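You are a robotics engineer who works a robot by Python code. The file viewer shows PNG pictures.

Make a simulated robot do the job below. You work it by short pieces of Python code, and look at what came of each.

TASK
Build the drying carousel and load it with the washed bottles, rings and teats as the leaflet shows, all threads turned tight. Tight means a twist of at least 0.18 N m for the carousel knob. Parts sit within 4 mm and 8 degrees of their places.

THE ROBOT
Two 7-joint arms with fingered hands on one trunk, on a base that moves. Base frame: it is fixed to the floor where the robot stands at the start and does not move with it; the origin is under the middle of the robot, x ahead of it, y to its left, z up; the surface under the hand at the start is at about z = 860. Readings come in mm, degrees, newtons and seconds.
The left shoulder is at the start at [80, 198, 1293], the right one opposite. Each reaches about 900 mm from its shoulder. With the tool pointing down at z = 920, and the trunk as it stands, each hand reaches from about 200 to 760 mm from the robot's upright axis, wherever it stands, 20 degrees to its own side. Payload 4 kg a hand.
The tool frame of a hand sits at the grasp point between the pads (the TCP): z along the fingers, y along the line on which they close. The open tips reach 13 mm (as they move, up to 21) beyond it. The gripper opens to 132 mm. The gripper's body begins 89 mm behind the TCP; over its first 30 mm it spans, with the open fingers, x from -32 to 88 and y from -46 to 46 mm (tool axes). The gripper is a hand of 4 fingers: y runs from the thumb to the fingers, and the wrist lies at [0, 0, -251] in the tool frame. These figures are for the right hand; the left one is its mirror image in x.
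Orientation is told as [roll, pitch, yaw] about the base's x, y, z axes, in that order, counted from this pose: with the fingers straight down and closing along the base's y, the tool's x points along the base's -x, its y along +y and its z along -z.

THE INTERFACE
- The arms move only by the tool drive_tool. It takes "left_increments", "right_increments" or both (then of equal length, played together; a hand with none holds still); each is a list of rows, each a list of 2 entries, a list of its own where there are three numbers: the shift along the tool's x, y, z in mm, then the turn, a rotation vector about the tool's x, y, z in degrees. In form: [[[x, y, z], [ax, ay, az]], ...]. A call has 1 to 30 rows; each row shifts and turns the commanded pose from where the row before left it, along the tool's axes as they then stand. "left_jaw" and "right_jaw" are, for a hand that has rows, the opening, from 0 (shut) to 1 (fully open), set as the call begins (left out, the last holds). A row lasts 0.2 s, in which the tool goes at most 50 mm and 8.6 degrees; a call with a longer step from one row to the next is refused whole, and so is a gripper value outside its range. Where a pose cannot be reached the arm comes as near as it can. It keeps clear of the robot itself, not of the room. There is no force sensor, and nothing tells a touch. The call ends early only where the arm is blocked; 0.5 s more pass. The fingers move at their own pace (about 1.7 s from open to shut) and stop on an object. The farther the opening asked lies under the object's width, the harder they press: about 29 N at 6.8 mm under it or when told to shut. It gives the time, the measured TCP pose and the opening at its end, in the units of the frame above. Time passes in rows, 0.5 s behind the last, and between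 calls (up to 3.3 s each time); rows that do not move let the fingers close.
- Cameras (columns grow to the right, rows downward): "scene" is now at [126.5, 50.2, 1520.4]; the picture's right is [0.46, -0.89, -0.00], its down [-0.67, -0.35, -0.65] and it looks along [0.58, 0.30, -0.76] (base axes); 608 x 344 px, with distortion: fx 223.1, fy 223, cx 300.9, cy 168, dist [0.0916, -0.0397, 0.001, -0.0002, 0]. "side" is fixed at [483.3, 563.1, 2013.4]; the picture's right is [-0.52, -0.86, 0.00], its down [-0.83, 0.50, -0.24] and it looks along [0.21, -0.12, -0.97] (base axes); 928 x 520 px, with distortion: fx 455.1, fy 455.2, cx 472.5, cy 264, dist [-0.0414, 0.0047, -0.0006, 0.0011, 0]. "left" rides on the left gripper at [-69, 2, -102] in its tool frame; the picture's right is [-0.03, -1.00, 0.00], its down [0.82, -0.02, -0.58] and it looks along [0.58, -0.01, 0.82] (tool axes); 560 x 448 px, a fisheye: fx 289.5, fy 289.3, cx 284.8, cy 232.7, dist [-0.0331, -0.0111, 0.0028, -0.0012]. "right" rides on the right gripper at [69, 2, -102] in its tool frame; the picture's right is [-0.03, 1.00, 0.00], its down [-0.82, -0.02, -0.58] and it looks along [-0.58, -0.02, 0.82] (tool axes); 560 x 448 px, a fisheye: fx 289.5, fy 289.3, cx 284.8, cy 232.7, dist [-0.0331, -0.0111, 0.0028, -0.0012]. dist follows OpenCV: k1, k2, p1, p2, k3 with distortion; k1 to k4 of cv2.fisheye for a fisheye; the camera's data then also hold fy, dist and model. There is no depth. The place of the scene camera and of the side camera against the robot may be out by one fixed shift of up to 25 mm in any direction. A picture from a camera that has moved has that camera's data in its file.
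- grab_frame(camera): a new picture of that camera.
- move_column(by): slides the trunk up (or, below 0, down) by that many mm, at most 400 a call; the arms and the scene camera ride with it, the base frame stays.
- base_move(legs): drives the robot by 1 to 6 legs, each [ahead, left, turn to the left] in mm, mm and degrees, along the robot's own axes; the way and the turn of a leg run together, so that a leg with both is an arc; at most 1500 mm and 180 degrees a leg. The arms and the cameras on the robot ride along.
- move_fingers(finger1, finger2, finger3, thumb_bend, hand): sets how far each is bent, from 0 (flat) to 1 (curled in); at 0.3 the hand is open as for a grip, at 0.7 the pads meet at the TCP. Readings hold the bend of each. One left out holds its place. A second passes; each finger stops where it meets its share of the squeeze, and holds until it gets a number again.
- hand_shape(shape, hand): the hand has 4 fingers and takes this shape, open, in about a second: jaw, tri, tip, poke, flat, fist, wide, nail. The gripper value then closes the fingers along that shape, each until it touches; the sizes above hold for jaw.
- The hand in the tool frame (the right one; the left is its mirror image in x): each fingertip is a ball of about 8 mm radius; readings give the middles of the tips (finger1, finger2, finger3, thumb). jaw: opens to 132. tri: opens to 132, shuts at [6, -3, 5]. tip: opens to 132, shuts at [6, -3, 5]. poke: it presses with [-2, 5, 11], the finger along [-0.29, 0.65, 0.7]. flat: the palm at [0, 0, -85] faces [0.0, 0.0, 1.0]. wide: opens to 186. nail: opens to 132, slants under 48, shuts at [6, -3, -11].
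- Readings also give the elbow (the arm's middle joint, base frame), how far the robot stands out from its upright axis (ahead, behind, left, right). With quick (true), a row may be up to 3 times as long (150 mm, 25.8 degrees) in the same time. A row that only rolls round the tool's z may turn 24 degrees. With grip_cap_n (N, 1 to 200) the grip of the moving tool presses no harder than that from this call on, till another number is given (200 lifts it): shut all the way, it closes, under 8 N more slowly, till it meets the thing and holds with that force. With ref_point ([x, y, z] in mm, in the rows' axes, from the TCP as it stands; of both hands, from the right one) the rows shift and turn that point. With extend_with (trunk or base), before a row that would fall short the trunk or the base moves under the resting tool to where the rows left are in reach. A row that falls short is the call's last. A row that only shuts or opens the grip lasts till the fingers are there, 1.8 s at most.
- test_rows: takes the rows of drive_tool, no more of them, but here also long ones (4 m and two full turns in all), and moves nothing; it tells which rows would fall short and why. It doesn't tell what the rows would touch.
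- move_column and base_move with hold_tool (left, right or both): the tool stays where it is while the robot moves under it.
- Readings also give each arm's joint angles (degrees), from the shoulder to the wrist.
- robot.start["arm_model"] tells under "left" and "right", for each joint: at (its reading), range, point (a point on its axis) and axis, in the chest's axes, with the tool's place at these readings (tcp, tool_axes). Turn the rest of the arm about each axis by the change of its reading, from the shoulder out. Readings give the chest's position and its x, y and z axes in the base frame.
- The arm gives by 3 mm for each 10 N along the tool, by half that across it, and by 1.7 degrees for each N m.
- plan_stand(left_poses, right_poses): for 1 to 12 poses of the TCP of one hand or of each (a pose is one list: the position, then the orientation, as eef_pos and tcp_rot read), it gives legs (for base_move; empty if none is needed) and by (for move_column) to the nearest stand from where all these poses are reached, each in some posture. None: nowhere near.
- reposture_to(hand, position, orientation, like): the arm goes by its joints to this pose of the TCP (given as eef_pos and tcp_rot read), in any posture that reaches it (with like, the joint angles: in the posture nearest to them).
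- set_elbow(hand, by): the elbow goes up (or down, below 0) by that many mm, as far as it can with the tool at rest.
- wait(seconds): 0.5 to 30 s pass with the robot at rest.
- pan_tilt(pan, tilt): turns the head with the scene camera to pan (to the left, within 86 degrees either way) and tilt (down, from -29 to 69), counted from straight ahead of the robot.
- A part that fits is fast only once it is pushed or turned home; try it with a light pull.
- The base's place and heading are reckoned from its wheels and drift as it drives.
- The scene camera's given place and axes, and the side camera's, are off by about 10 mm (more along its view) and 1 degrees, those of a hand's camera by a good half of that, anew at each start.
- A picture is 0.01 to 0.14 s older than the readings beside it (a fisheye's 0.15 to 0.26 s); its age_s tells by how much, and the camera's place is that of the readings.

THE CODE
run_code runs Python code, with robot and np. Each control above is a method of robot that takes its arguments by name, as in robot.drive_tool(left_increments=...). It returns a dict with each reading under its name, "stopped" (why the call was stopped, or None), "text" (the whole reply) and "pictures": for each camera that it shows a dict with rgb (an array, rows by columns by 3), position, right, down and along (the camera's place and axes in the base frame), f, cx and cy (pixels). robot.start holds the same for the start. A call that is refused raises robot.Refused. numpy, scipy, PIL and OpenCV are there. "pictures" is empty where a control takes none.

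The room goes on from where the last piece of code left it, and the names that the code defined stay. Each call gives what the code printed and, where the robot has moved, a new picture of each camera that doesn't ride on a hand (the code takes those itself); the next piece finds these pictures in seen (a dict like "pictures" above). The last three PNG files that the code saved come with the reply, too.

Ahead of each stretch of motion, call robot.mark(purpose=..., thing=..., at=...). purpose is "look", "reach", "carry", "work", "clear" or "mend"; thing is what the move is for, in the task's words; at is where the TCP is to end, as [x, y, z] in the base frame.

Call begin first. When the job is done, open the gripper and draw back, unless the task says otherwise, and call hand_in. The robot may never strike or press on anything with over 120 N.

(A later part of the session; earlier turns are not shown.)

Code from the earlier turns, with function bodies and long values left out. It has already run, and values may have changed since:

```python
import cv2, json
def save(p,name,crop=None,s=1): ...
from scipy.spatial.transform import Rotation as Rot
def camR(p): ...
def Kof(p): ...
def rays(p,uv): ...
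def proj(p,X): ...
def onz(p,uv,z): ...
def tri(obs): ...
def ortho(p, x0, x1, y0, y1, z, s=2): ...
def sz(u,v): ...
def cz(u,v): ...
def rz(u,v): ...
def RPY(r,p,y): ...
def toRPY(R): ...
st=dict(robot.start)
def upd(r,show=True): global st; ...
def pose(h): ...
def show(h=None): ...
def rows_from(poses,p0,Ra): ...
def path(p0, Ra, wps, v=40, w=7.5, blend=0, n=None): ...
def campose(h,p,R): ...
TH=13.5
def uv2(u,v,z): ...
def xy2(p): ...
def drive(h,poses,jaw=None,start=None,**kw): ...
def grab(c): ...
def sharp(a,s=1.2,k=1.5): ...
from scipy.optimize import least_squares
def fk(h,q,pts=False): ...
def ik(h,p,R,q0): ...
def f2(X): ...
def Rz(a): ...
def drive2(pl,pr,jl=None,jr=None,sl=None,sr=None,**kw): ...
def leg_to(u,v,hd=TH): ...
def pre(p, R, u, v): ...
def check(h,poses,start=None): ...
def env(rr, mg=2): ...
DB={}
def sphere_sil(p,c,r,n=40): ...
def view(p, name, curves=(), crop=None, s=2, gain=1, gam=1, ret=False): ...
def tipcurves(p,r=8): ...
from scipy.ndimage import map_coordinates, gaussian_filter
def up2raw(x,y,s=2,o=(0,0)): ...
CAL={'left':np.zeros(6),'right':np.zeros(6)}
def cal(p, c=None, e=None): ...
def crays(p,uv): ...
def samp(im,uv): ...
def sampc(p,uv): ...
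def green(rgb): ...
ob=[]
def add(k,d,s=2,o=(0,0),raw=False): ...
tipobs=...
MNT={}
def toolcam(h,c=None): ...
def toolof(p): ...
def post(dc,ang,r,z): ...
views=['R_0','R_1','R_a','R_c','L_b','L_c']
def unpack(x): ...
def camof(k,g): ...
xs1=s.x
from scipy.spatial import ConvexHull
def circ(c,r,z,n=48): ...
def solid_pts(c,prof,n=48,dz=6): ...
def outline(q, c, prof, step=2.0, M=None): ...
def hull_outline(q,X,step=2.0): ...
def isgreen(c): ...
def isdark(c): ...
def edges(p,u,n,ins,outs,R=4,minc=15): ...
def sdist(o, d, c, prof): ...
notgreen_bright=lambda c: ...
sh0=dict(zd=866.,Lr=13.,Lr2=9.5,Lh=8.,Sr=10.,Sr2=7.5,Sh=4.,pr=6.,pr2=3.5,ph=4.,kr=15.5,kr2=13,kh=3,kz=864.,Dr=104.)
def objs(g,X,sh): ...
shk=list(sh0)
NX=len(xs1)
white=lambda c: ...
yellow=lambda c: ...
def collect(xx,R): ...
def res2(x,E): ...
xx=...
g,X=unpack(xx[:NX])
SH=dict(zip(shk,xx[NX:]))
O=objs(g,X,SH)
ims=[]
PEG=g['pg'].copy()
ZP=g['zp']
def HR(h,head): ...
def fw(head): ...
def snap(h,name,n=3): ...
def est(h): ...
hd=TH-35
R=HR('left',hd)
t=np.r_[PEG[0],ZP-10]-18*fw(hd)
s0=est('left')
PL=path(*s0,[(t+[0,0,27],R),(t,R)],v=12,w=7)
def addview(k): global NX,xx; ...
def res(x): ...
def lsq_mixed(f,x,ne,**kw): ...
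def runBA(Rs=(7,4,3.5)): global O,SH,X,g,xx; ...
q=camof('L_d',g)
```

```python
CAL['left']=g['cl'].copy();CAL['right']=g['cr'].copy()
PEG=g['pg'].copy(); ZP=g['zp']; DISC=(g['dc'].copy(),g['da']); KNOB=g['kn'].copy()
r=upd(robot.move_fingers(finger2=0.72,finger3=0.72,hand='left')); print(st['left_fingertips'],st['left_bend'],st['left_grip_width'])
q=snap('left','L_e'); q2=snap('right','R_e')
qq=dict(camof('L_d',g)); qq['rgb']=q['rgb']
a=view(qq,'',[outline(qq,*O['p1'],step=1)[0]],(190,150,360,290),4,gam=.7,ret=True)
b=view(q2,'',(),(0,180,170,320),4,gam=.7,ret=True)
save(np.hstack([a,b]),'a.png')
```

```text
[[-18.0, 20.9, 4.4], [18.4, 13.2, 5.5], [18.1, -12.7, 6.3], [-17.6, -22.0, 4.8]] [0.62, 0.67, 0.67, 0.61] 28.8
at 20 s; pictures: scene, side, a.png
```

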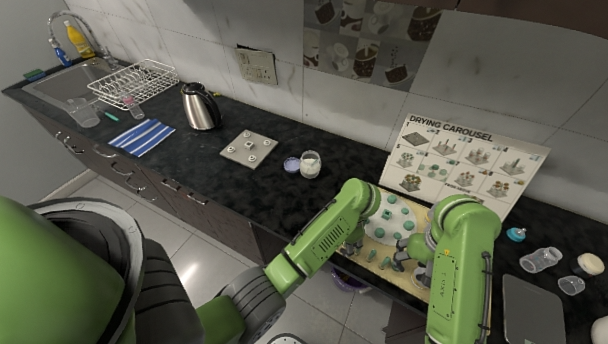

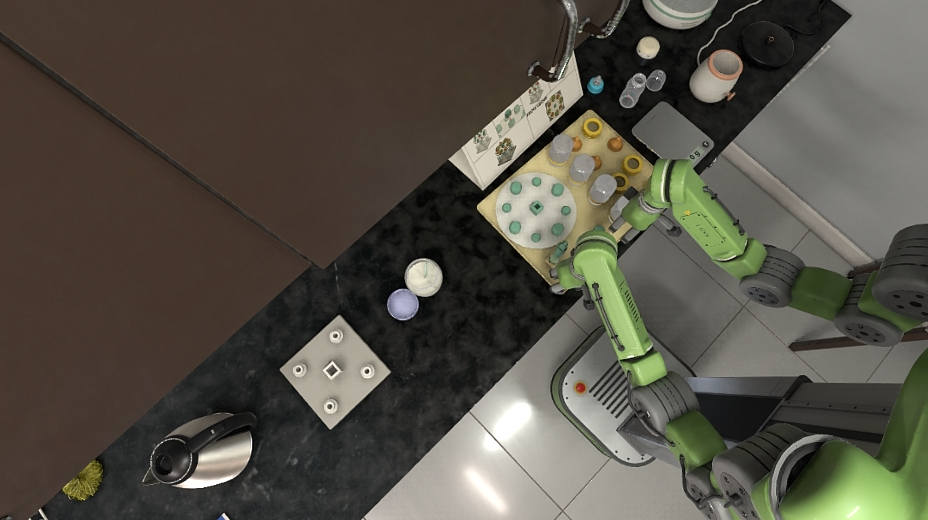

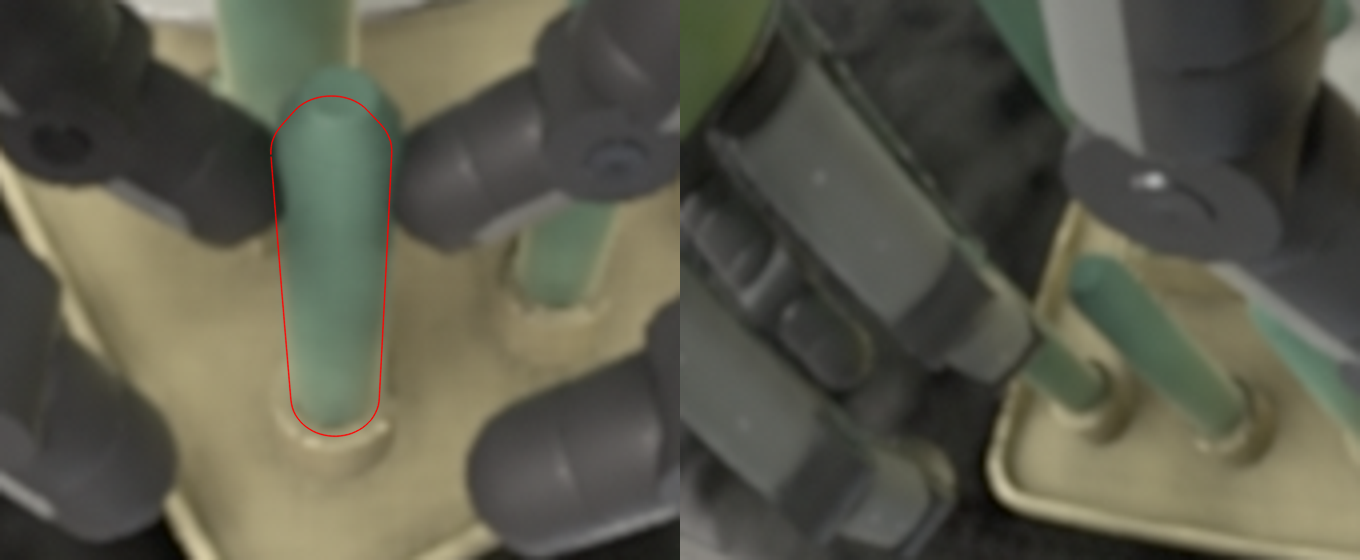

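```python
CMD={}
CMD['left']=(t,R)
def go(h,wps,jaw=None,test=True,**kw):
    dk={k:kw.pop(k) for k in list(kw) if k in('grip_cap_n','extend_with')}
    s0=CMD.get(h) or est(h); PP=path(*s0,wps,**kw)
    if test and not check(h,PP,s0): raise RuntimeError('out of reach')
    r=drive(h,PP,jaw=jaw,start=s0,**dk); CMD[h]=(np.array(wps[-1][0],float),wps[-1][1])
    if r.get('stopped'): CMD[h]=None; raise RuntimeError('stopped')
    return r
robot.mark(purpose='carry',thing='peg',at=(t+[0,0,45]).tolist())
go('left',[(t+[0,0,45],R)],v=12); show('left'); print(st['left_fingertips'])
q=snap('left','L_f'); q2=snap('right','R_f')
a=view(qq|{'rgb':q['rgb']},'',[outline(qq,*O['p1'],step=1)[0]],(190,150,360,290),4,gam=.7,ret=True)
b=view(q2,'',(),(0,140,170,280),4,gam=.7,ret=True)
save(np.hstack([a,b]),'a.png')
```

```text
left [550.9, 244.3, 979.1] [-0.3, 0.1, 158.8] w 28.8 q [-20.5, -19.6, 72.4, 57.4, 124.1, 142.1, 20.3] el [252.7, 279.8, 1156.9]
t 21.3 base [123.4, 81.5, 13.2] chest [122.7, 82.4, 1388.7]
[[-18.0, 20.9, 4.4], [18.4, 11.5, 6.4], [18.1, -12.7, 6.3], [-17.6, -22.0, 4.8]]
at 21 s; pictures: scene, side, a.png
```

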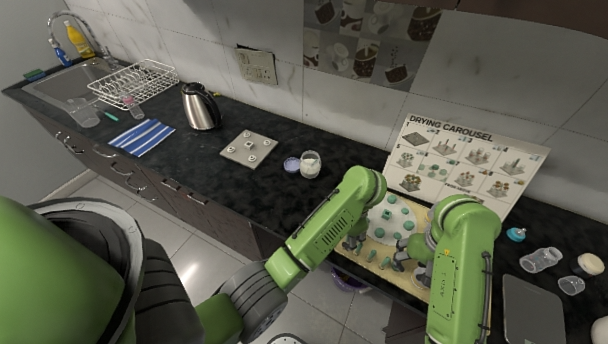

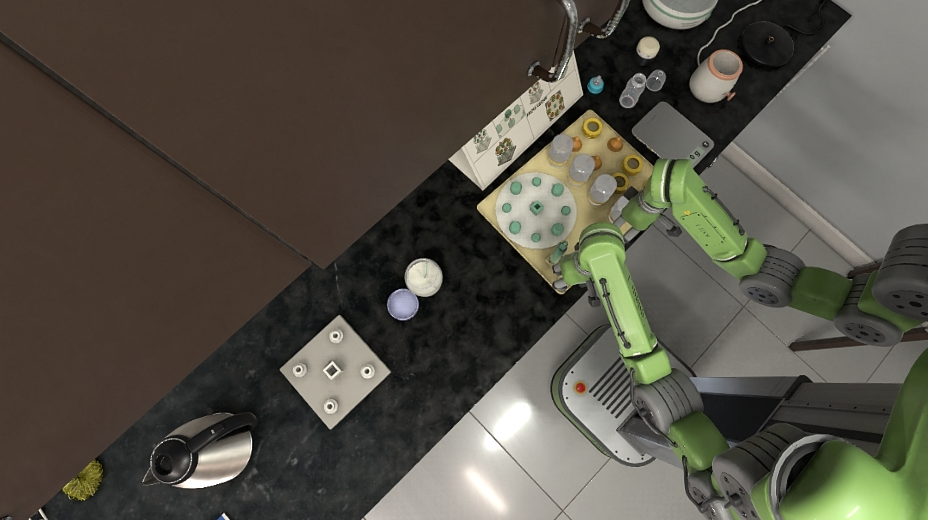

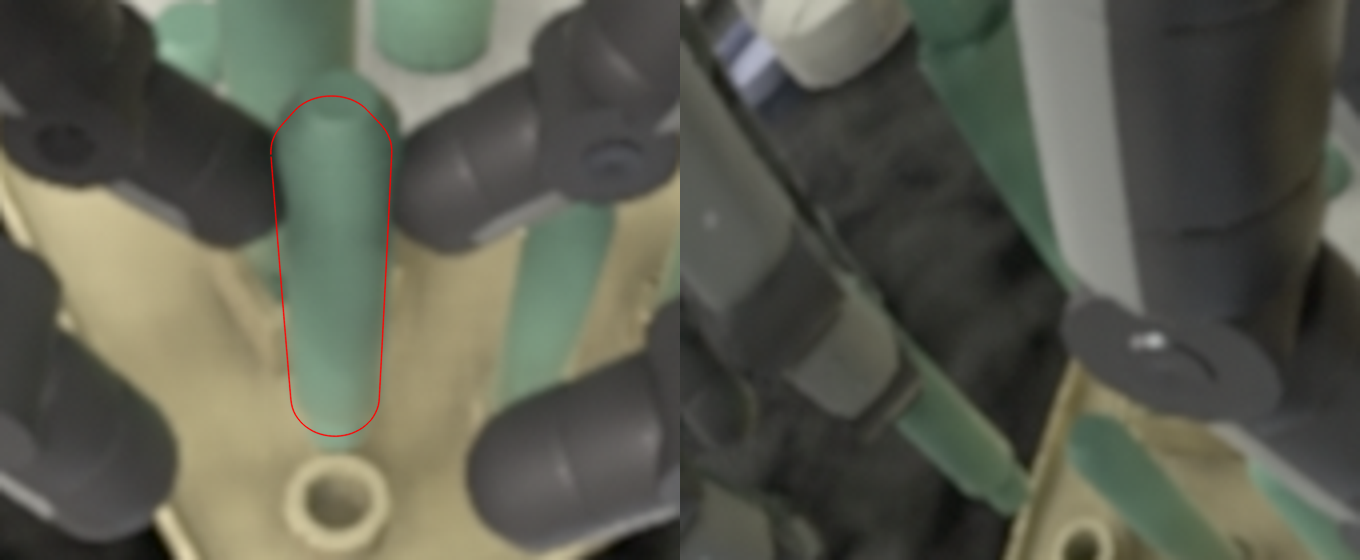

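```python
def frame(x): return np.array(x[:3]),Rot.from_rotvec([x[3],x[4],0],degrees=True).as_matrix()
def sd_obj(q,dw,o,M,prof): return sdist(M.T@(q['position']-o),dw@M,(0,0),prof)
def parts_of(prof):
    # split at concave corners
    parts=[[prof[0]]]
    for i in range(1,len(prof)):
        parts[-1].append(prof[i])
        if i<len(prof)-1:
            a=np.subtract(prof[i],prof[i-1]);b=np.subtract(prof[i+1],prof[i])
            if a[0]*b[1]-a[1]*b[0]>1e-6: parts.append([prof[i]])
    return parts
def sil(q,o,M,prof,step=1.5):
    A=[];U=[];N=[]
    for pt in parts_of(prof):
        X3,u,n=outline(q,(0,0),pt,step,M=lambda X:X@M.T+o)
        d=X3-q['position']; ok=sd_obj(q,d,o,M,prof)>-0.2 if len(prof)>1 else np.ones(len(d),bool)
        A.append(X3[ok]);U.append(u[ok]);N.append(n[ok])
    return np.vstack(A),np.vstack(U),np.vstack(N)
def dots(q,im,uv,crop,s,col=(255,0,0)):
    uv=np.asarray(uv).reshape(-1,2)
    if q['model']=='fisheye': uv=np.array([559,447])-uv
    for u in (uv-crop[:2]+.5)*s-.5: cv2.circle(im,(int(u[0]*16),int(u[1]*16)),14,col,-1,cv2.LINE_AA,4)
    return im
def cropat(q,X,w,h=None):
    uv=proj(q,X).mean(0); h=h or w
    if q['model']=='fisheye': uv=np.array([559,447])-uv
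    return (int(uv[0]-w/2),int(uv[1]-h/2),int(uv[0]-w/2)+w,int(uv[1]-h/2)+h)
def pegprof(L=77.5,hs=12,rs=5.,r=6.6): return [(0,rs-.6),(1,rs),(hs,rs),(hs+.01,r),(L-3.6,r),(L,4.7)]
o=np.r_[PEG[0]+[1,0],863.2+46]; M=np.eye(3)
ims=[]
for Q in(q,q2):
    cr=cropat(Q,[o,o+[0,0,78]],110,120); im=view(Q,'',(),cr,6,gam=.6,ret=True); ims.append(dots(Q,im,sil(Q,o,M,pegprof(),3)[1],cr,6)); print(cr)
save(np.hstack(ims),'a.png')
```

```text
(218, 155, 328, 275)
(2, 175, 112, 295)
at 21 s; pictures: a.png
```

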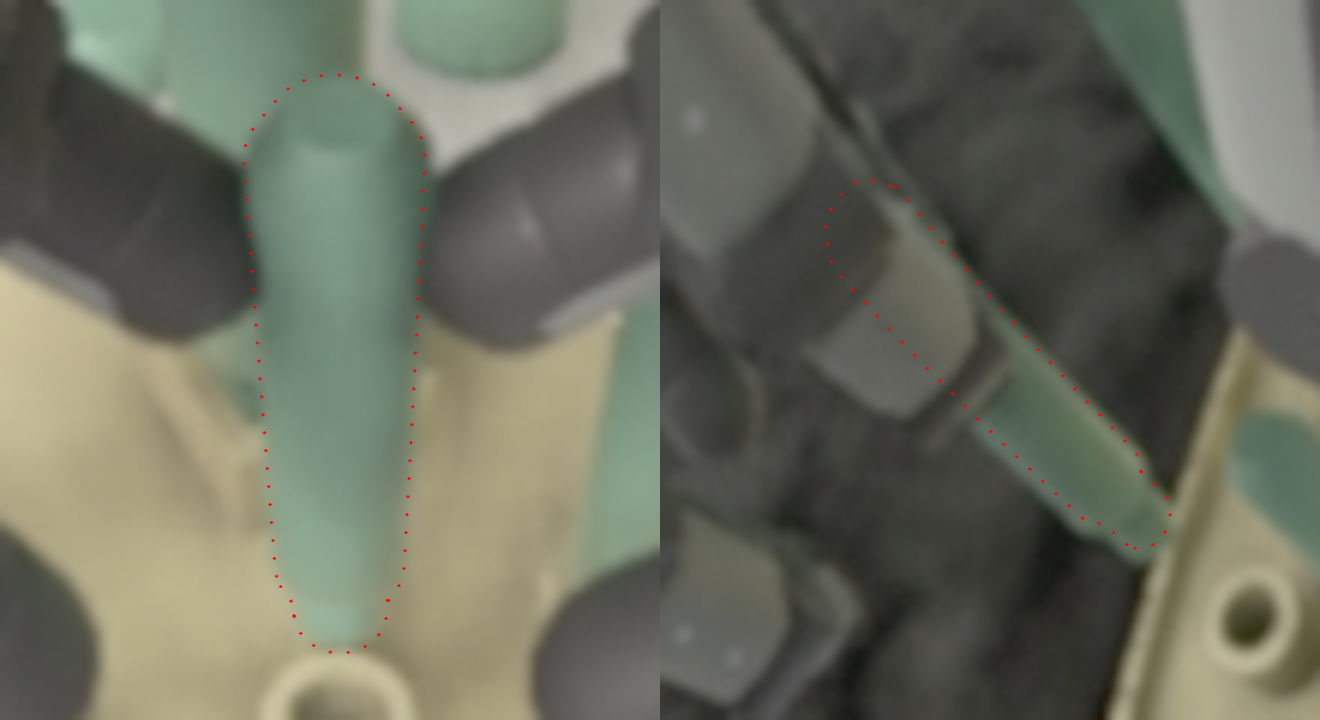

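```python
def go2(wl,wr,jl=None,jr=None,hold=2,kl={},kr={},**kw):
    sl=CMD.get('left') or est('left'); sr=CMD.get('right') or est('right')
    PL=path(*sl,wl,**kl); PR=path(*sr,wr,**kr)
    n=max(len(PL),len(PR))+hold; PL+=[PL[-1]]*(n-len(PL)); PR+=[PR[-1]]*(n-len(PR))
    t=robot.test_rows(left_increments=rows_from(PL,*sl)[:30],right_increments=rows_from(PR,*sr)[:30])['text']
    if 'fall short' in t: print(t); raise RuntimeError('out of reach')
    r=drive2(PL,PR,jl,jr,sl,sr,**kw)
    CMD['left']=(np.array(wl[-1][0],float),wl[-1][1]);CMD['right']=(np.array(wr[-1][0],float),wr[-1][1])
    if r.get('stopped'): CMD.clear(); raise RuntimeError('stopped')
def go(h,wps,jaw=None,test=True,hold=2,**kw):
    dk={k:kw.pop(k) for k in list(kw) if k in('grip_cap_n','extend_with')}
    s0=CMD.get(h) or est(h); PP=path(*s0,wps,**kw); PP+=[PP[-1]]*hold
    if test and not check(h,PP,s0): raise RuntimeError('out of reach')
    r=drive(h,PP,jaw=jaw,start=s0,**dk); CMD[h]=(np.array(wps[-1][0],float),wps[-1][1])
    if r.get('stopped'): CMD[h]=None; raise RuntimeError('stopped')
    return r
hd=TH+35; R=HR('right',hd); t=np.r_[PEG[3],ZP-8]-18*fw(hd)
robot.mark(purpose='reach',thing='peg',at=t.tolist())
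go2([(uv2(600,160,1005),HR('left',TH-20)),(uv2(640,190,1040),HR('left',TH))],[(t+[0,0,30],R),(t,R)],kl=dict(v=22,blend=1),kr=dict(v=14,w=6))
show(); print(t)
q=snap('right','R_g')
view(q,'l.png',tipcurves(q)+[outline(q,*O[n],step=1)[0] for n in O],(130,80,430,330),3,gam=.7)
```

```text
left [577.3, 333.4, 1041.6] [-0.2, 0.1, -166.4] w 28.8 q [-8.0, -11.6, 78.4, 49.2, 112.5, 156.3, 30.8] el [288.5, 304.1, 1193.0]
right [578.2, 99.8, 931.8] [-0.2, -0.2, 48.4] w 26.7 q [-16.8, -13.2, 47.6, 76.9, 122.7, 144.2, 14.5] el [319.7, -48.1, 1106.2]
t 23.8 base [123.4, 81.5, 13.2] chest [122.8, 82.0, 1389.8]
[577.96 101.59 932.72]
at 24 s; pictures: scene, side, l.png
```

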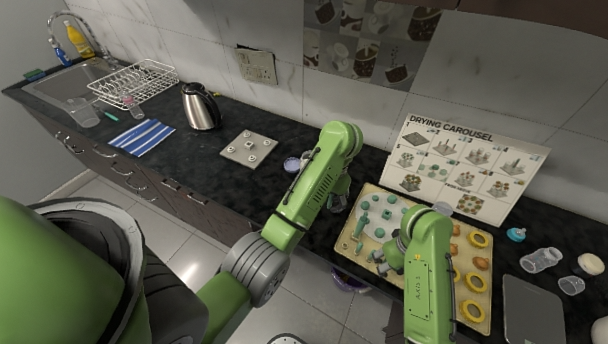

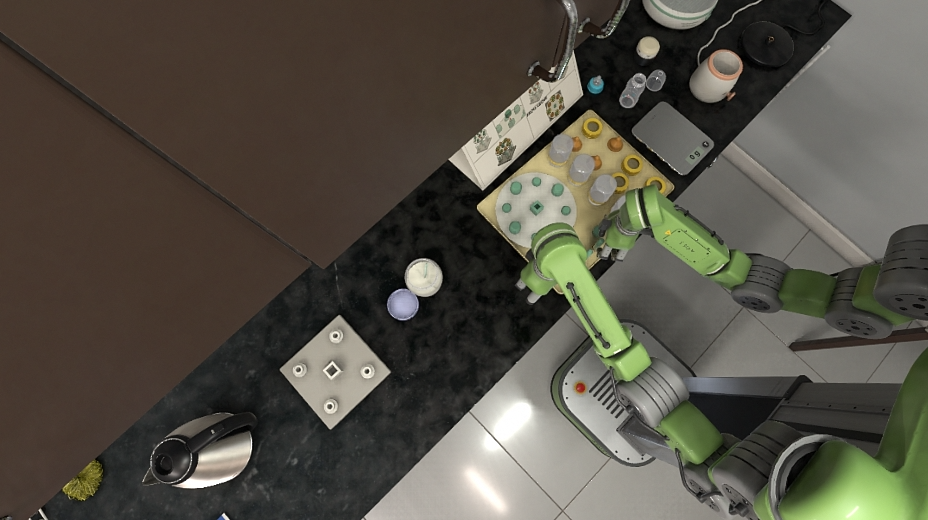

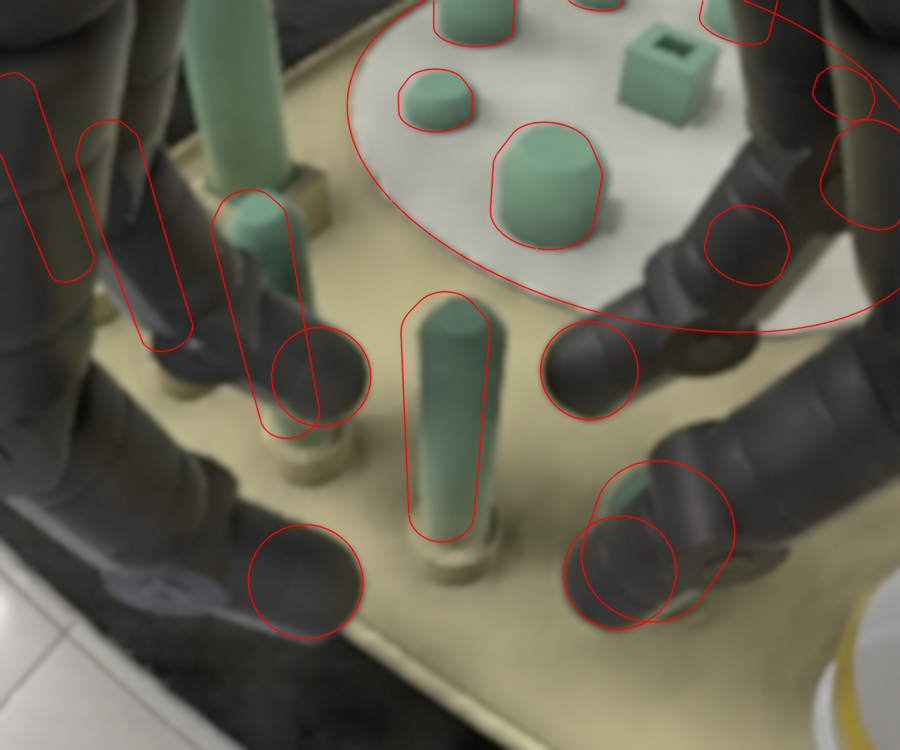

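```python
print(DB['R_g']['raw'][0],DB['R_g']['raw'][2])
add('R_g',dict(p4=(463,315),p3=(257,207),Snl=(440,88),Ln=(551,148)),3,(130,80))
addview('R_g'); runBA()
q=camof('R_g',g)
print('peg in tool',q['tR'].T@(X['p4']-q['tp']-g['e'][-1][:3]))
```

```text
[578.2  99.8 931.8] [580.77 100.76 931.21]
1775 0.14411881274276905
cl [-1.29  0.79  4.18  0.12  0.3  -0.34]
cr [ 3.68  3.45 -1.22 -0.33  0.09 -0.17]
dc [763.55 186.29]
da 10.605557684659173
rL 80.07690142518504
rS 80.05845043827321
zL 892.117189290632
zS 877.7699531377441
pg [[567.32 238.13]
 [575.01 196.98]
 [582.87 155.7 ]
 [590.65 114.32]]
zp 940.263016502388
kn [622.44  80.37 882.77]
b [ 0.17 -1.02 -0.12]
e [[ 0.13  0.15  0.17  0.03 -0.05 -0.03]
 [-0.13 -0.16 -0.1  -0.06  0.01  0.04]
 [ 0.83 -0.66 -0.44 -0.06 -0.04 -0.  ]
 [ 0.1  -0.26 -0.13 -0.    0.04 -0.04]
 [ 0.3  -0.25 -0.33 -0.    0.06  0.07]
 [-0.55  0.09 -0.8   0.01  0.05 -0.02]
 [ 0.41  0.02  1.39 -0.09 -0.08  0.01]
 [-1.09  1.08  0.25  0.03  0.03  0.01]]
{'zd': 866.8, 'Lr': 15.4, 'Lr2': 11.4, 'Lh': 8.2, 'Sr': 12.3, 'Sr2': 9.6, 'Sh': 4.6, 'pr': 6.7, 'pr2': 4.6, 'ph': 3.8, 'kr': 15.2, 'kr2': 13.1, 'kh': 2.2, 'kz': 862.6, 'Dr': 109.6}
peg in tool [-17.85  -0.59  -8.46]
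at 24 s; pictures: none, as the robot has not moved
```

```python
CAL['left']=g['cl'].copy();CAL['right']=g['cr'].copy()
PEG=g['pg'].copy(); ZP=g['zp']; DISC=(g['dc'].copy(),g['da']); KNOB=g['kn'].copy()
r=upd(robot.move_fingers(finger2=0.72,finger3=0.72,hand='right')); print(st['right_fingertips'],st['right_bend'])
tt=uv2(715,-40,1040)
robot.mark(purpose='carry',thing='peg',at=tt.tolist())
go('right',[(t+[0,0,30],R),(t+uv2(15,-10,85),HR('right',TH+25)),(tt,HR('right',TH))],v=25,blend=.7); show('right'); print(st['right_fingertips'])
qr=snap('right','R_h');ql=snap('left','L_h')
def heldpeg(q,x=None):
    sx=-1 if q['h']=='right' else 1
    return q['tp']+q['tR']@np.array([sx*18,0,69.3])
ims=[]
for Q in(ql,qr):
    cr=(160,100,400,330); im=view(Q,'',(),cr,2.6,gam=.7,ret=True); ims.append(dots(Q,im,sil(Q,heldpeg(Q),np.eye(3),pegprof(),3)[1],cr,2.6))
save(np.hstack(ims),'a.png')
C2=grab('scene'); save(C2,'b.png',(160,60,340,200),5)
```

```text
[[18.0, 22.4, 4.9], [-17.5, 12.6, 5.6], [-17.9, -13.2, 5.8], [17.9, -21.6, 4.8]] [0.62, 0.67, 0.67, 0.62]
right [706.6, 128.0, 1040.0] [-0.1, -0.1, 13.5] w 28.1 q [-12.1, 19.7, 41.9, 56.3, 106.9, 162.5, 29.0] el [446.1, 4.4, 1178.2]
t 27.3 base [123.4, 81.5, 13.2] chest [123.7, 82.5, 1386.0]
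[[18.0, 22.4, 4.9], [-17.5, 12.6, 5.6], [-17.9, -13.2, 5.8], [17.9, -21.6, 4.8]]
at 27 s; pictures: scene, side, a.png, b.png
```

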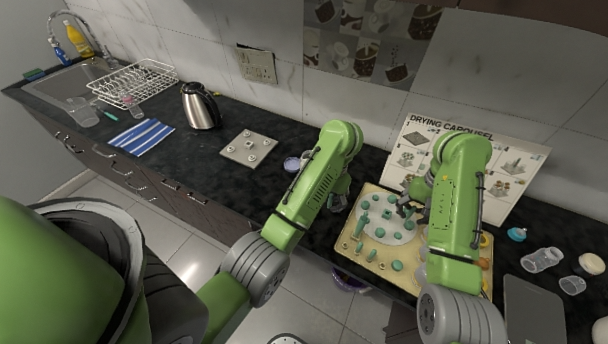

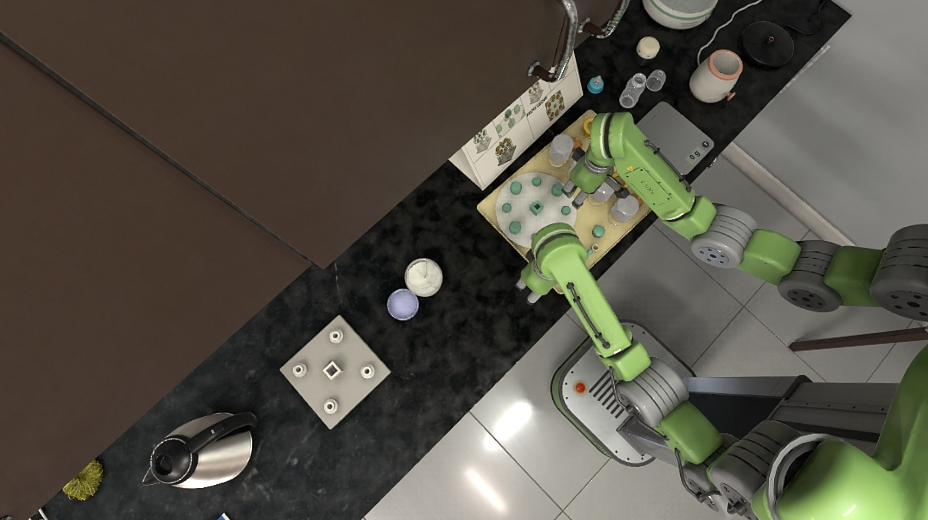

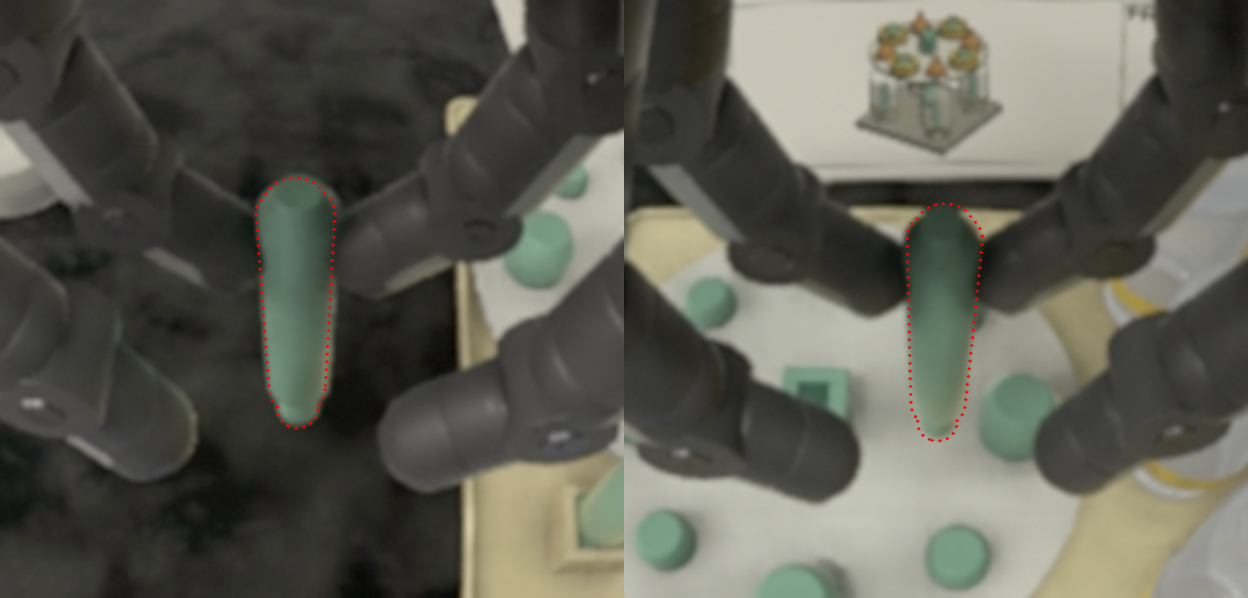

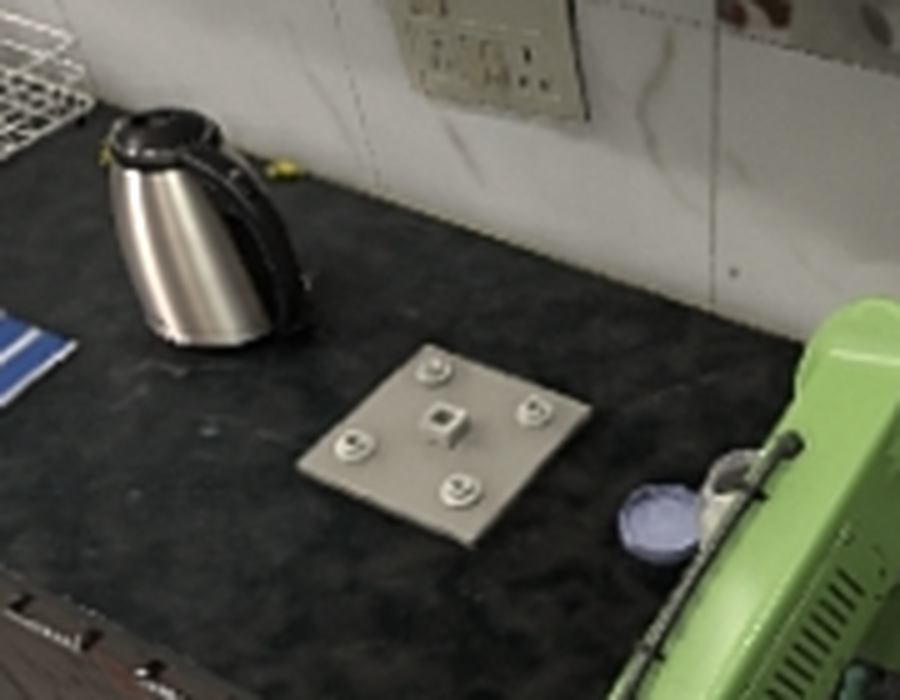

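```python
def bmove(u,v,hd=TH,legs=None):
    b0=list(st['robot x, y, heading'])
    r=upd(robot.base_move(legs=legs or [leg_to(u,v,hd)])); b1=st['robot x, y, heading']; M=Rz(b1[2]-b0[2])
    for h in list(CMD):
        if CMD[h]: p,R=CMD[h]; CMD[h]=(np.r_[b1[:2],0]+M@(p-np.r_[b0[:2],0]),M@R)
    print('base',xy2(b1),'t',st['time'])
def snap(h,name,n=3,usecmd=True):
    rs=[robot.grab_frame(camera=h) for _ in range(n)]
    p=dict(rs[-1]['pictures'][h]); p['rgb']=np.mean([r['pictures'][h]['rgb'].astype(np.float32) for r in rs],0)
    p['h']=h; tp,tR=pose(h); cp,cR=toolof(p); p['raw']=(tp,tR,cp,cR)
    ps=[tp,cp];Rs=[tR,cR]
    if usecmd and CMD.get(h):
        dv=(tp+cp)/2-CMD[h][0]
        if np.linalg.norm(dv)<3: ps+=[CMD[h][0]]*2; Rs+=[CMD[h][1]]
        else: print(h,'off command by',dv)
    p['tp']=np.mean(ps,0); p['tR']=Rot.from_matrix(Rs).mean().as_matrix()
    p['position']=p['tp']+p['tR']@MNT[h][0]; p['right'],p['down'],p['along']=(p['tR']@MNT[h][1]).T
    p['tips']=np.array(st[h+'_fingertips']); p['base']=list(st['robot x, y, heading']); p['w']=st[h+'_grip_width']
    DB[name]=p; return cal(p)
B0=(250,620)
robot.mark(purpose='carry',thing='pegs',at=uv2(760,760,1040).tolist())
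bmove(*B0); show(); print(CMD['left'][0],CMD['right'][0])
qr=snap('right','R_i');ql=snap('left','L_i')
view(ql,'l.png',(),None,2);view(qr,'r.png',(),None,2)
```

```text
base [243.04 628.53  14.2 ] t 31.4
left [544.0, 927.2, 1039.3] [0.0, 0.0, -165.5] w 28.8 q [-8.0, -11.8, 79.2, 48.8, 112.1, 156.8, 30.5] el [254.0, 891.9, 1190.0]
right [675.4, 723.1, 1037.6] [-0.2, -0.2, 14.4] w 28.1 q [-12.1, 19.8, 41.9, 56.4, 107.0, 162.5, 29.0] el [417.3, 595.1, 1178.7]
t 31.4 base [89.6, 667.9, 14.2] chest [94.3, 669.3, 1385.7]
[ 539.68  928.45 1040.  ] [ 669.88  724.55 1040.  ]
right off command by [ 5.36 -2.37 -2.1 ]
left off command by [ 4.2  -1.2  -0.08]
at 31 s; pictures: scene, side, l.png, r.png
```

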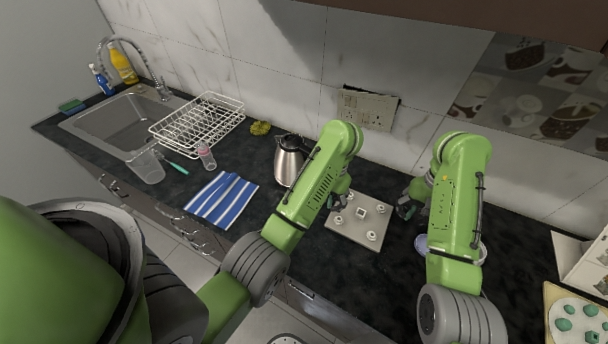

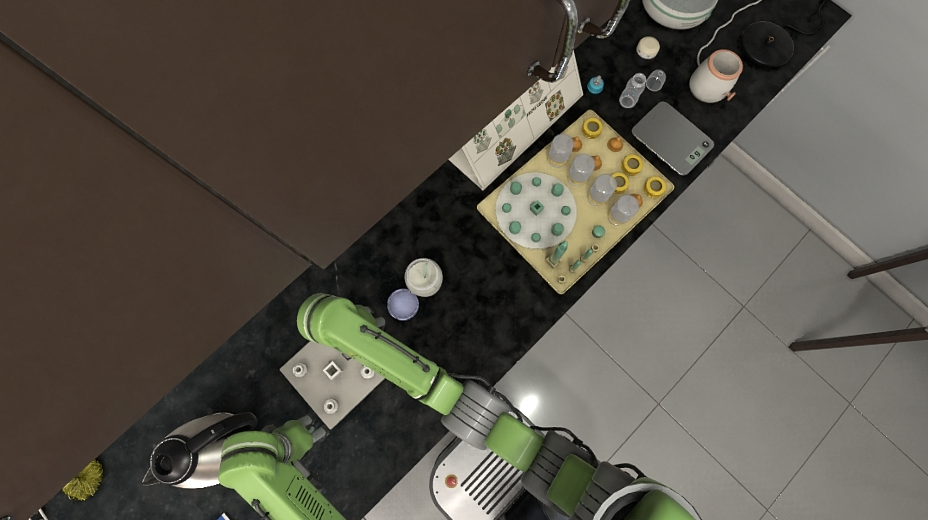

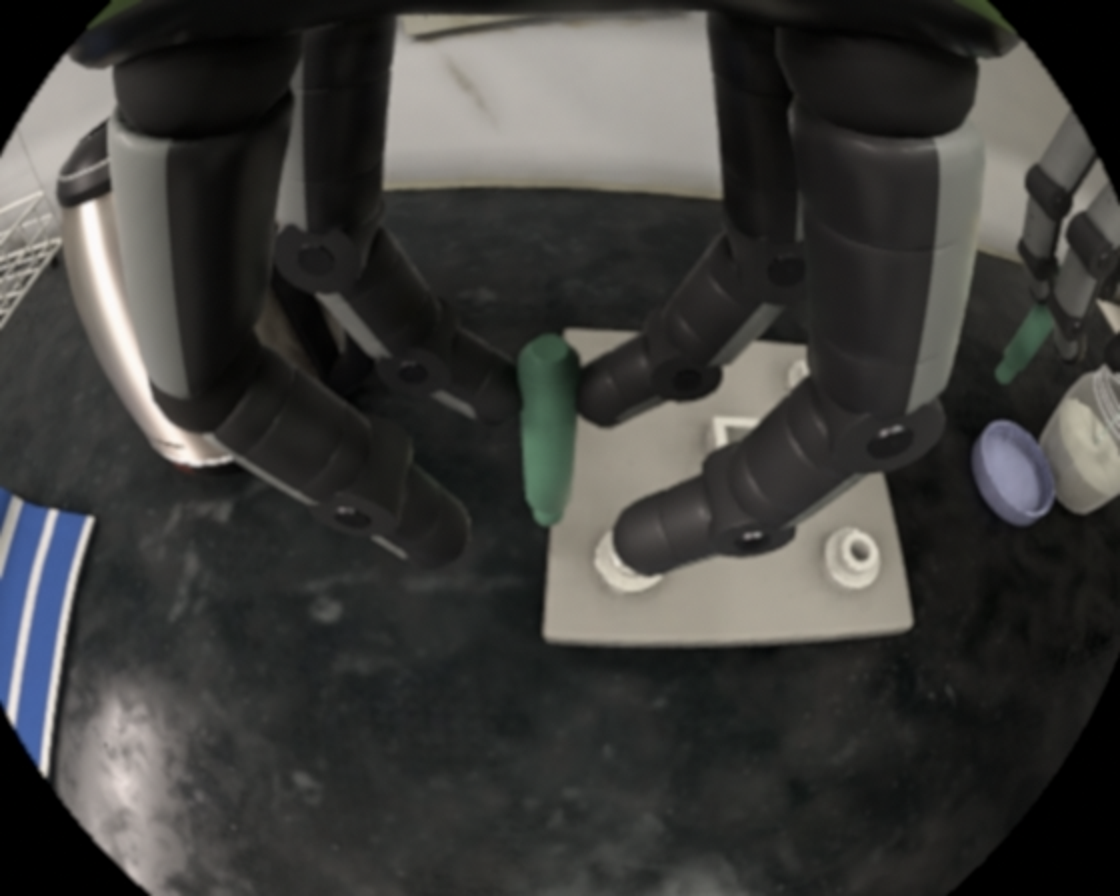

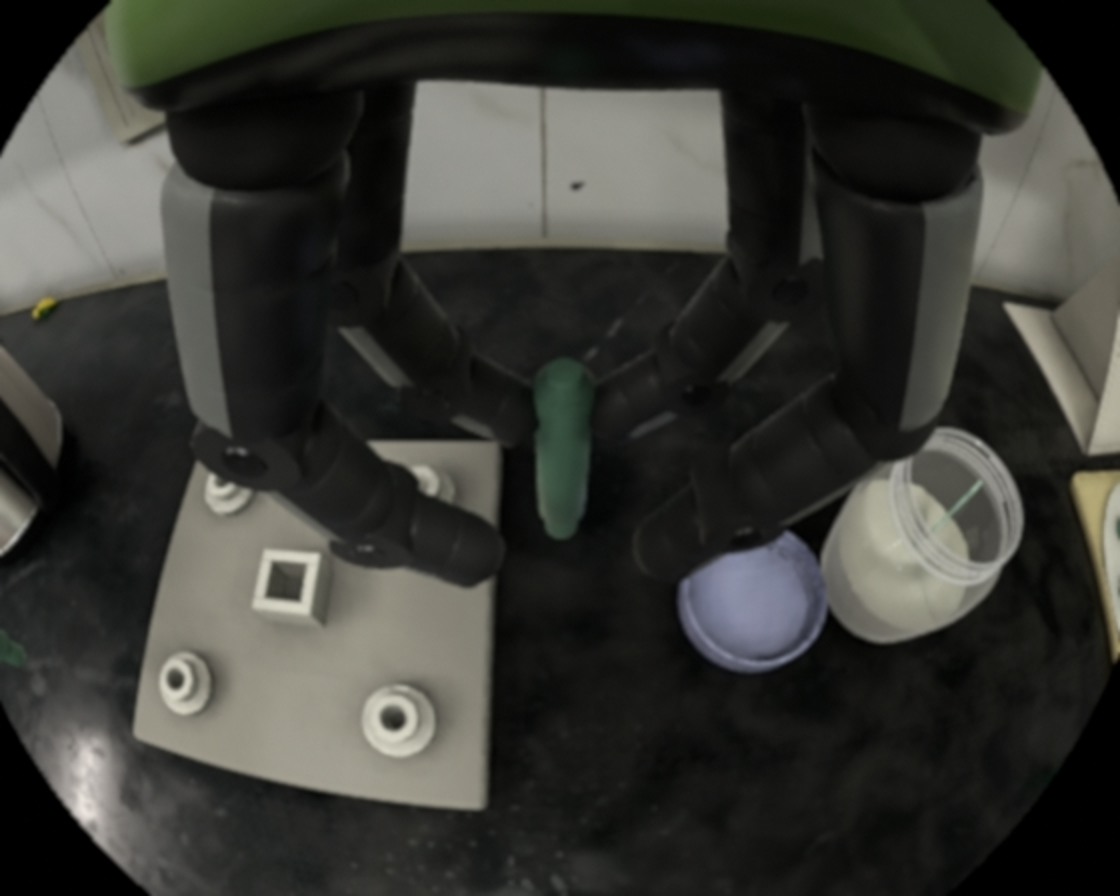

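```python
CMD.clear()
def bmove(u,v,hd=TH,legs=None):
    r=upd(robot.base_move(legs=legs or [leg_to(u,v,hd)])); CMD.clear()
    print('base',xy2(st['robot x, y, heading']),'t',st['time'])
for n,a,b in(('NR',(486,808),(913,629)),('NL',(134,737),(543,641)),('holeNR',(393,717),(859,550))):
    x,e=tri([(qr,up2raw(*a)),(ql,up2raw(*b))]); print(n,x,xy2(x),e)
a=view(qr,'',(),(60,260,250,410),5,ret=True,gam=1.3);b=view(ql,'',(),(390,240,470,330),5,ret=True,gam=1.3)
b=np.vstack([b,np.zeros((750-450,400,3),np.uint8)])
save(np.hstack([a,b]),'a.png')
```

```text
NR [590.49 734.58 871.25] [745.66 576.43 871.25] [array([-0.2, -0.5]), array([0.2, 0.4])]
NL [544.94 929.85 869.11] [746.95 776.94 869.11] [array([0., 0.]), array([-0., -0.])]
holeNR [620.6  782.88 890.18] [786.21 616.38 890.18] [array([0.1, 0.3]), array([-0.1, -0.2])]
at 31 s; pictures: a.png
```

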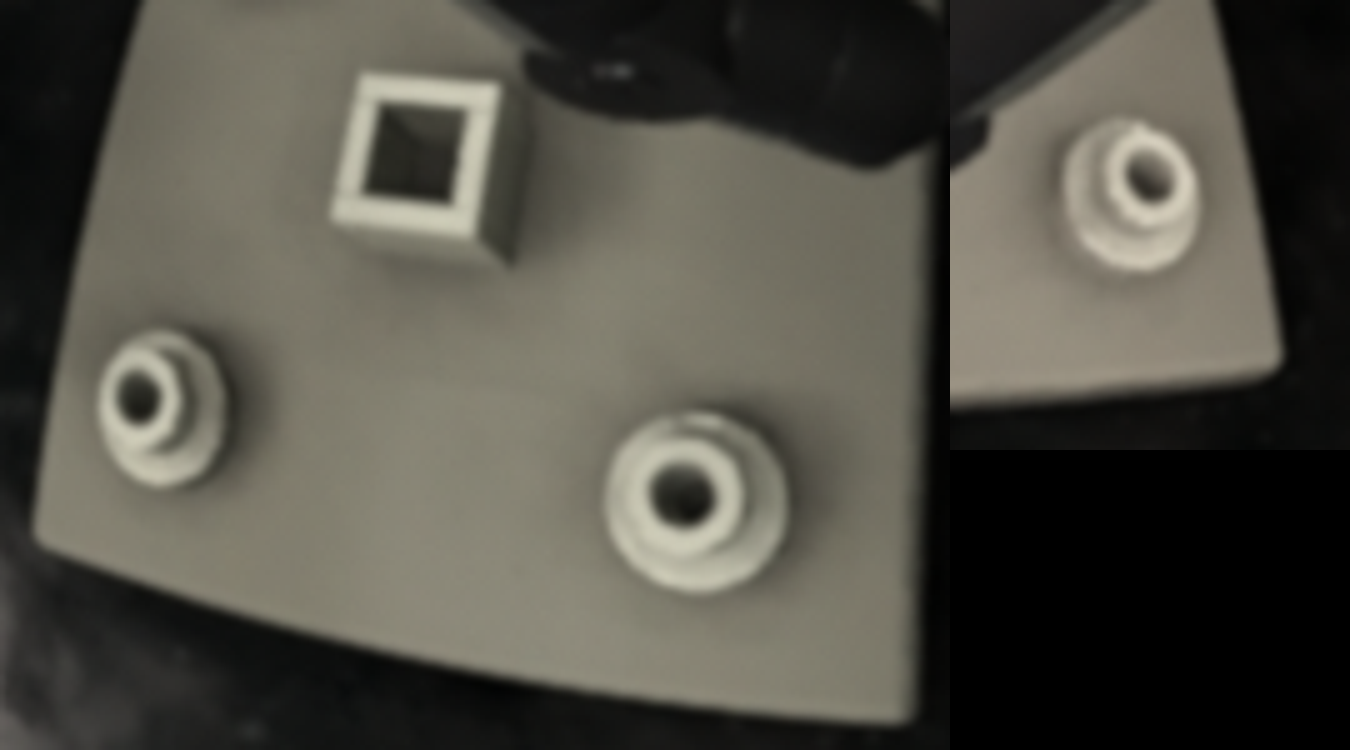

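```python
PS=dict(hw=100.,zt=870.,so=60.,zs=890.,rh=5.8,rt=9.5,qo=16.,qi=10.,zq=895.,rb=17.,zb=872.)
def sq(hw,z,n=8,m=.85):
    t=np.linspace(-m,m,n)*hw; P_=[];N_=[]
    for a in range(4):
        M=Rz(90*a); P_.append(np.c_[np.full(n,hw),t,np.full(n,z)]@M.T); N_.append(np.tile(M[:,1],(n,1)))
    return np.vstack(P_),np.vstack(N_)
def cr_(c,r,z,n=20):
    t=np.arange(n)*2*np.pi/n; return np.c_[c[0]+r*np.cos(t),c[1]+r*np.sin(t),np.full(n,z)],np.c_[-np.sin(t),np.cos(t),0*t]
SOCK=dict(FL=(1,1),FR=(1,-1),NL=(-1,1),NR=(-1,-1))
def plate_curves(s,free=('FL','FR','NL','NR','Q')):
    C_=[(*sq(s['hw'],s['zt'],24,.96),-1,.6)]
    if 'Q' in free: C_+=[(*sq(s['qo'],s['zq'],6,.75),-1,1),(*sq(s['qi'],s['zq'],5,.65),1,1)]
    for n,(a,b) in SOCK.items():
        c=(a*s['so'],b*s['so'])
        if n in free: C_+=[(*cr_(c,s['rh'],s['zs'],16),1,1)]
    return [np.concatenate([c[0] for c in C_]),np.concatenate([c[1] for c in C_]),np.concatenate([np.full(len(c[0]),c[2]) for c in C_]),np.concatenate([np.full(len(c[0]),c[3]) for c in C_])]
def place(x,X_): return X_@Rz(x[2]).T+[x[0],x[1],0]
def gedges(q,X3,T3,pol,R,thr=6,bright=80,chan=None):
    # pol=+1: brighter outside; curves run counter-clockwise seen from above
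    u=proj(q,X3); t=proj(q,X3+.5*T3)-u; t/=np.linalg.norm(t,axis=1)[:,None]; n=np.c_[t[:,1],-t[:,0]]
    out=proj(q,X3+.5*np.cross(T3,[0,0,1]))-u; n*=np.sign((out*n).sum(1))[:,None]
    G=q['rgb'].mean(-1) if chan is None else chan
    ts=np.arange(-R-1.5,R+1.51,.25); pr=np.mean([samp(G,u[:,None]+ts[None,:,None]*n[:,None]+k*t[:,None]) for k in(-.7,0,.7)],0)
    gr=np.gradient(gaussian_filter(pr,(0,2),mode='nearest'),axis=1)*4*pol[:,None]
    j=np.clip((gr*(abs(ts)<=R)).argmax(1),1,len(ts)-2); i=np.arange(len(u)); a,b,c=gr[i,j-1],gr[i,j],gr[i,j+1]
    tt=ts[j]+.25*np.clip(.5*(a-c)/np.minimum(a-2*b+c,-1e-9),-1,1); m=u+tt[:,None]*n
    ok=(b>thr)&(b>=a)&(b>=c)&(samp(G,m+2*pol[:,None]*n)>bright)&(u[:,0]>8)&(u[:,0]<551)&(u[:,1]>8)&(u[:,1]<439)
    return m,n,ok
def rob(e,c=1.5): return np.sign(e)*c*np.sqrt(np.log1p((e/c)**2))
def fit_plate(keys,x0,shape=(),Rs=(5,3,2),free=('FL','FR','NL','NR','Q'),sig=.7,verbose=True):
    x=np.r_[x0,[PS[k] for k in shape],np.zeros(6*len(keys))]; ns=3+len(shape)
    cam=lambda x,i:cal(DB[keys[i]],None,x[ns+6*i:ns+6*i+6])
    for R in Rs:
        s=PS|dict(zip(shape,x[3:ns])); X3,T3,pol,w=plate_curves(s,free); D=[]
        for i in range(len(keys)):
            m,n,ok=gedges(cam(x,i),place(x,X3),T3@Rz(x[2]).T,pol,R); D.append((m[ok],n[ok],ok))
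        def f(x):
            Xp=place(x,plate_curves(PS|dict(zip(shape,x[3:ns])),free)[0])
            r=[rob(((proj(cam(x,i),Xp[ok])-m)*n).sum(1)/(.4 if R<4 else 1))*w[ok]*.6 for i,(m,n,ok) in enumerate(D)]
            return np.concatenate(r+[(x[ns:].reshape(-1,6)/[sig,sig,sig,.12,.12,.12]).ravel(),(x[3:ns]-[PS[k] for k in shape])/3])
        so=least_squares(f,x,max_nfev=20); x=so.x
    ne=sum(len(d[0]) for d in D)
    if verbose: print('plate',x[:3],{k:round(float(v),1) for k,v in zip(shape,x[3:ns])},'n',[len(d[0]) for d in D],'med px',round(np.median(abs(so.fun[:ne]))*.4/.5,2),'e',x[ns:].reshape(-1,6)[:,:3].round(1).tolist())
    return x[:3],dict(zip(shape,x[3:ns])),[cam(x,i) for i in range(len(keys))],x[ns:].reshape(-1,6)
c0=(np.array([590.5,734.6])+[544.9,929.9])/2+100*fw(13.1)[:2]
PLT,sh,cams,_=fit_plate(['L_i','R_i'],np.r_[c0,13.1],shape=('hw','zt','so','zs','rh','qo','qi','zq'))
ims=[]
for Q,cr in zip(cams,((260,150,480,340),(50,210,270,400))):
    im=view(Q,'',(),cr,3.3,ret=True); ims.append(dots(Q,im,proj(Q,place(PLT,plate_curves(PS|sh)[0])),cr,3.3))
save(np.hstack(ims),'a.png')
```

```text
plate [664.84 855.2   13.14] {'hw': 100.7, 'zt': 871.1, 'so': 60.0, 'zs': 889.9, 'rh': 5.8, 'qo': 16.2, 'qi': 10.1, 'zq': 895.9} n [92, 163] med px 0.13 e [[0.0, 0.1, -0.8], [-0.0, -0.1, 0.7]]
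at 31 s; pictures: a.png
```

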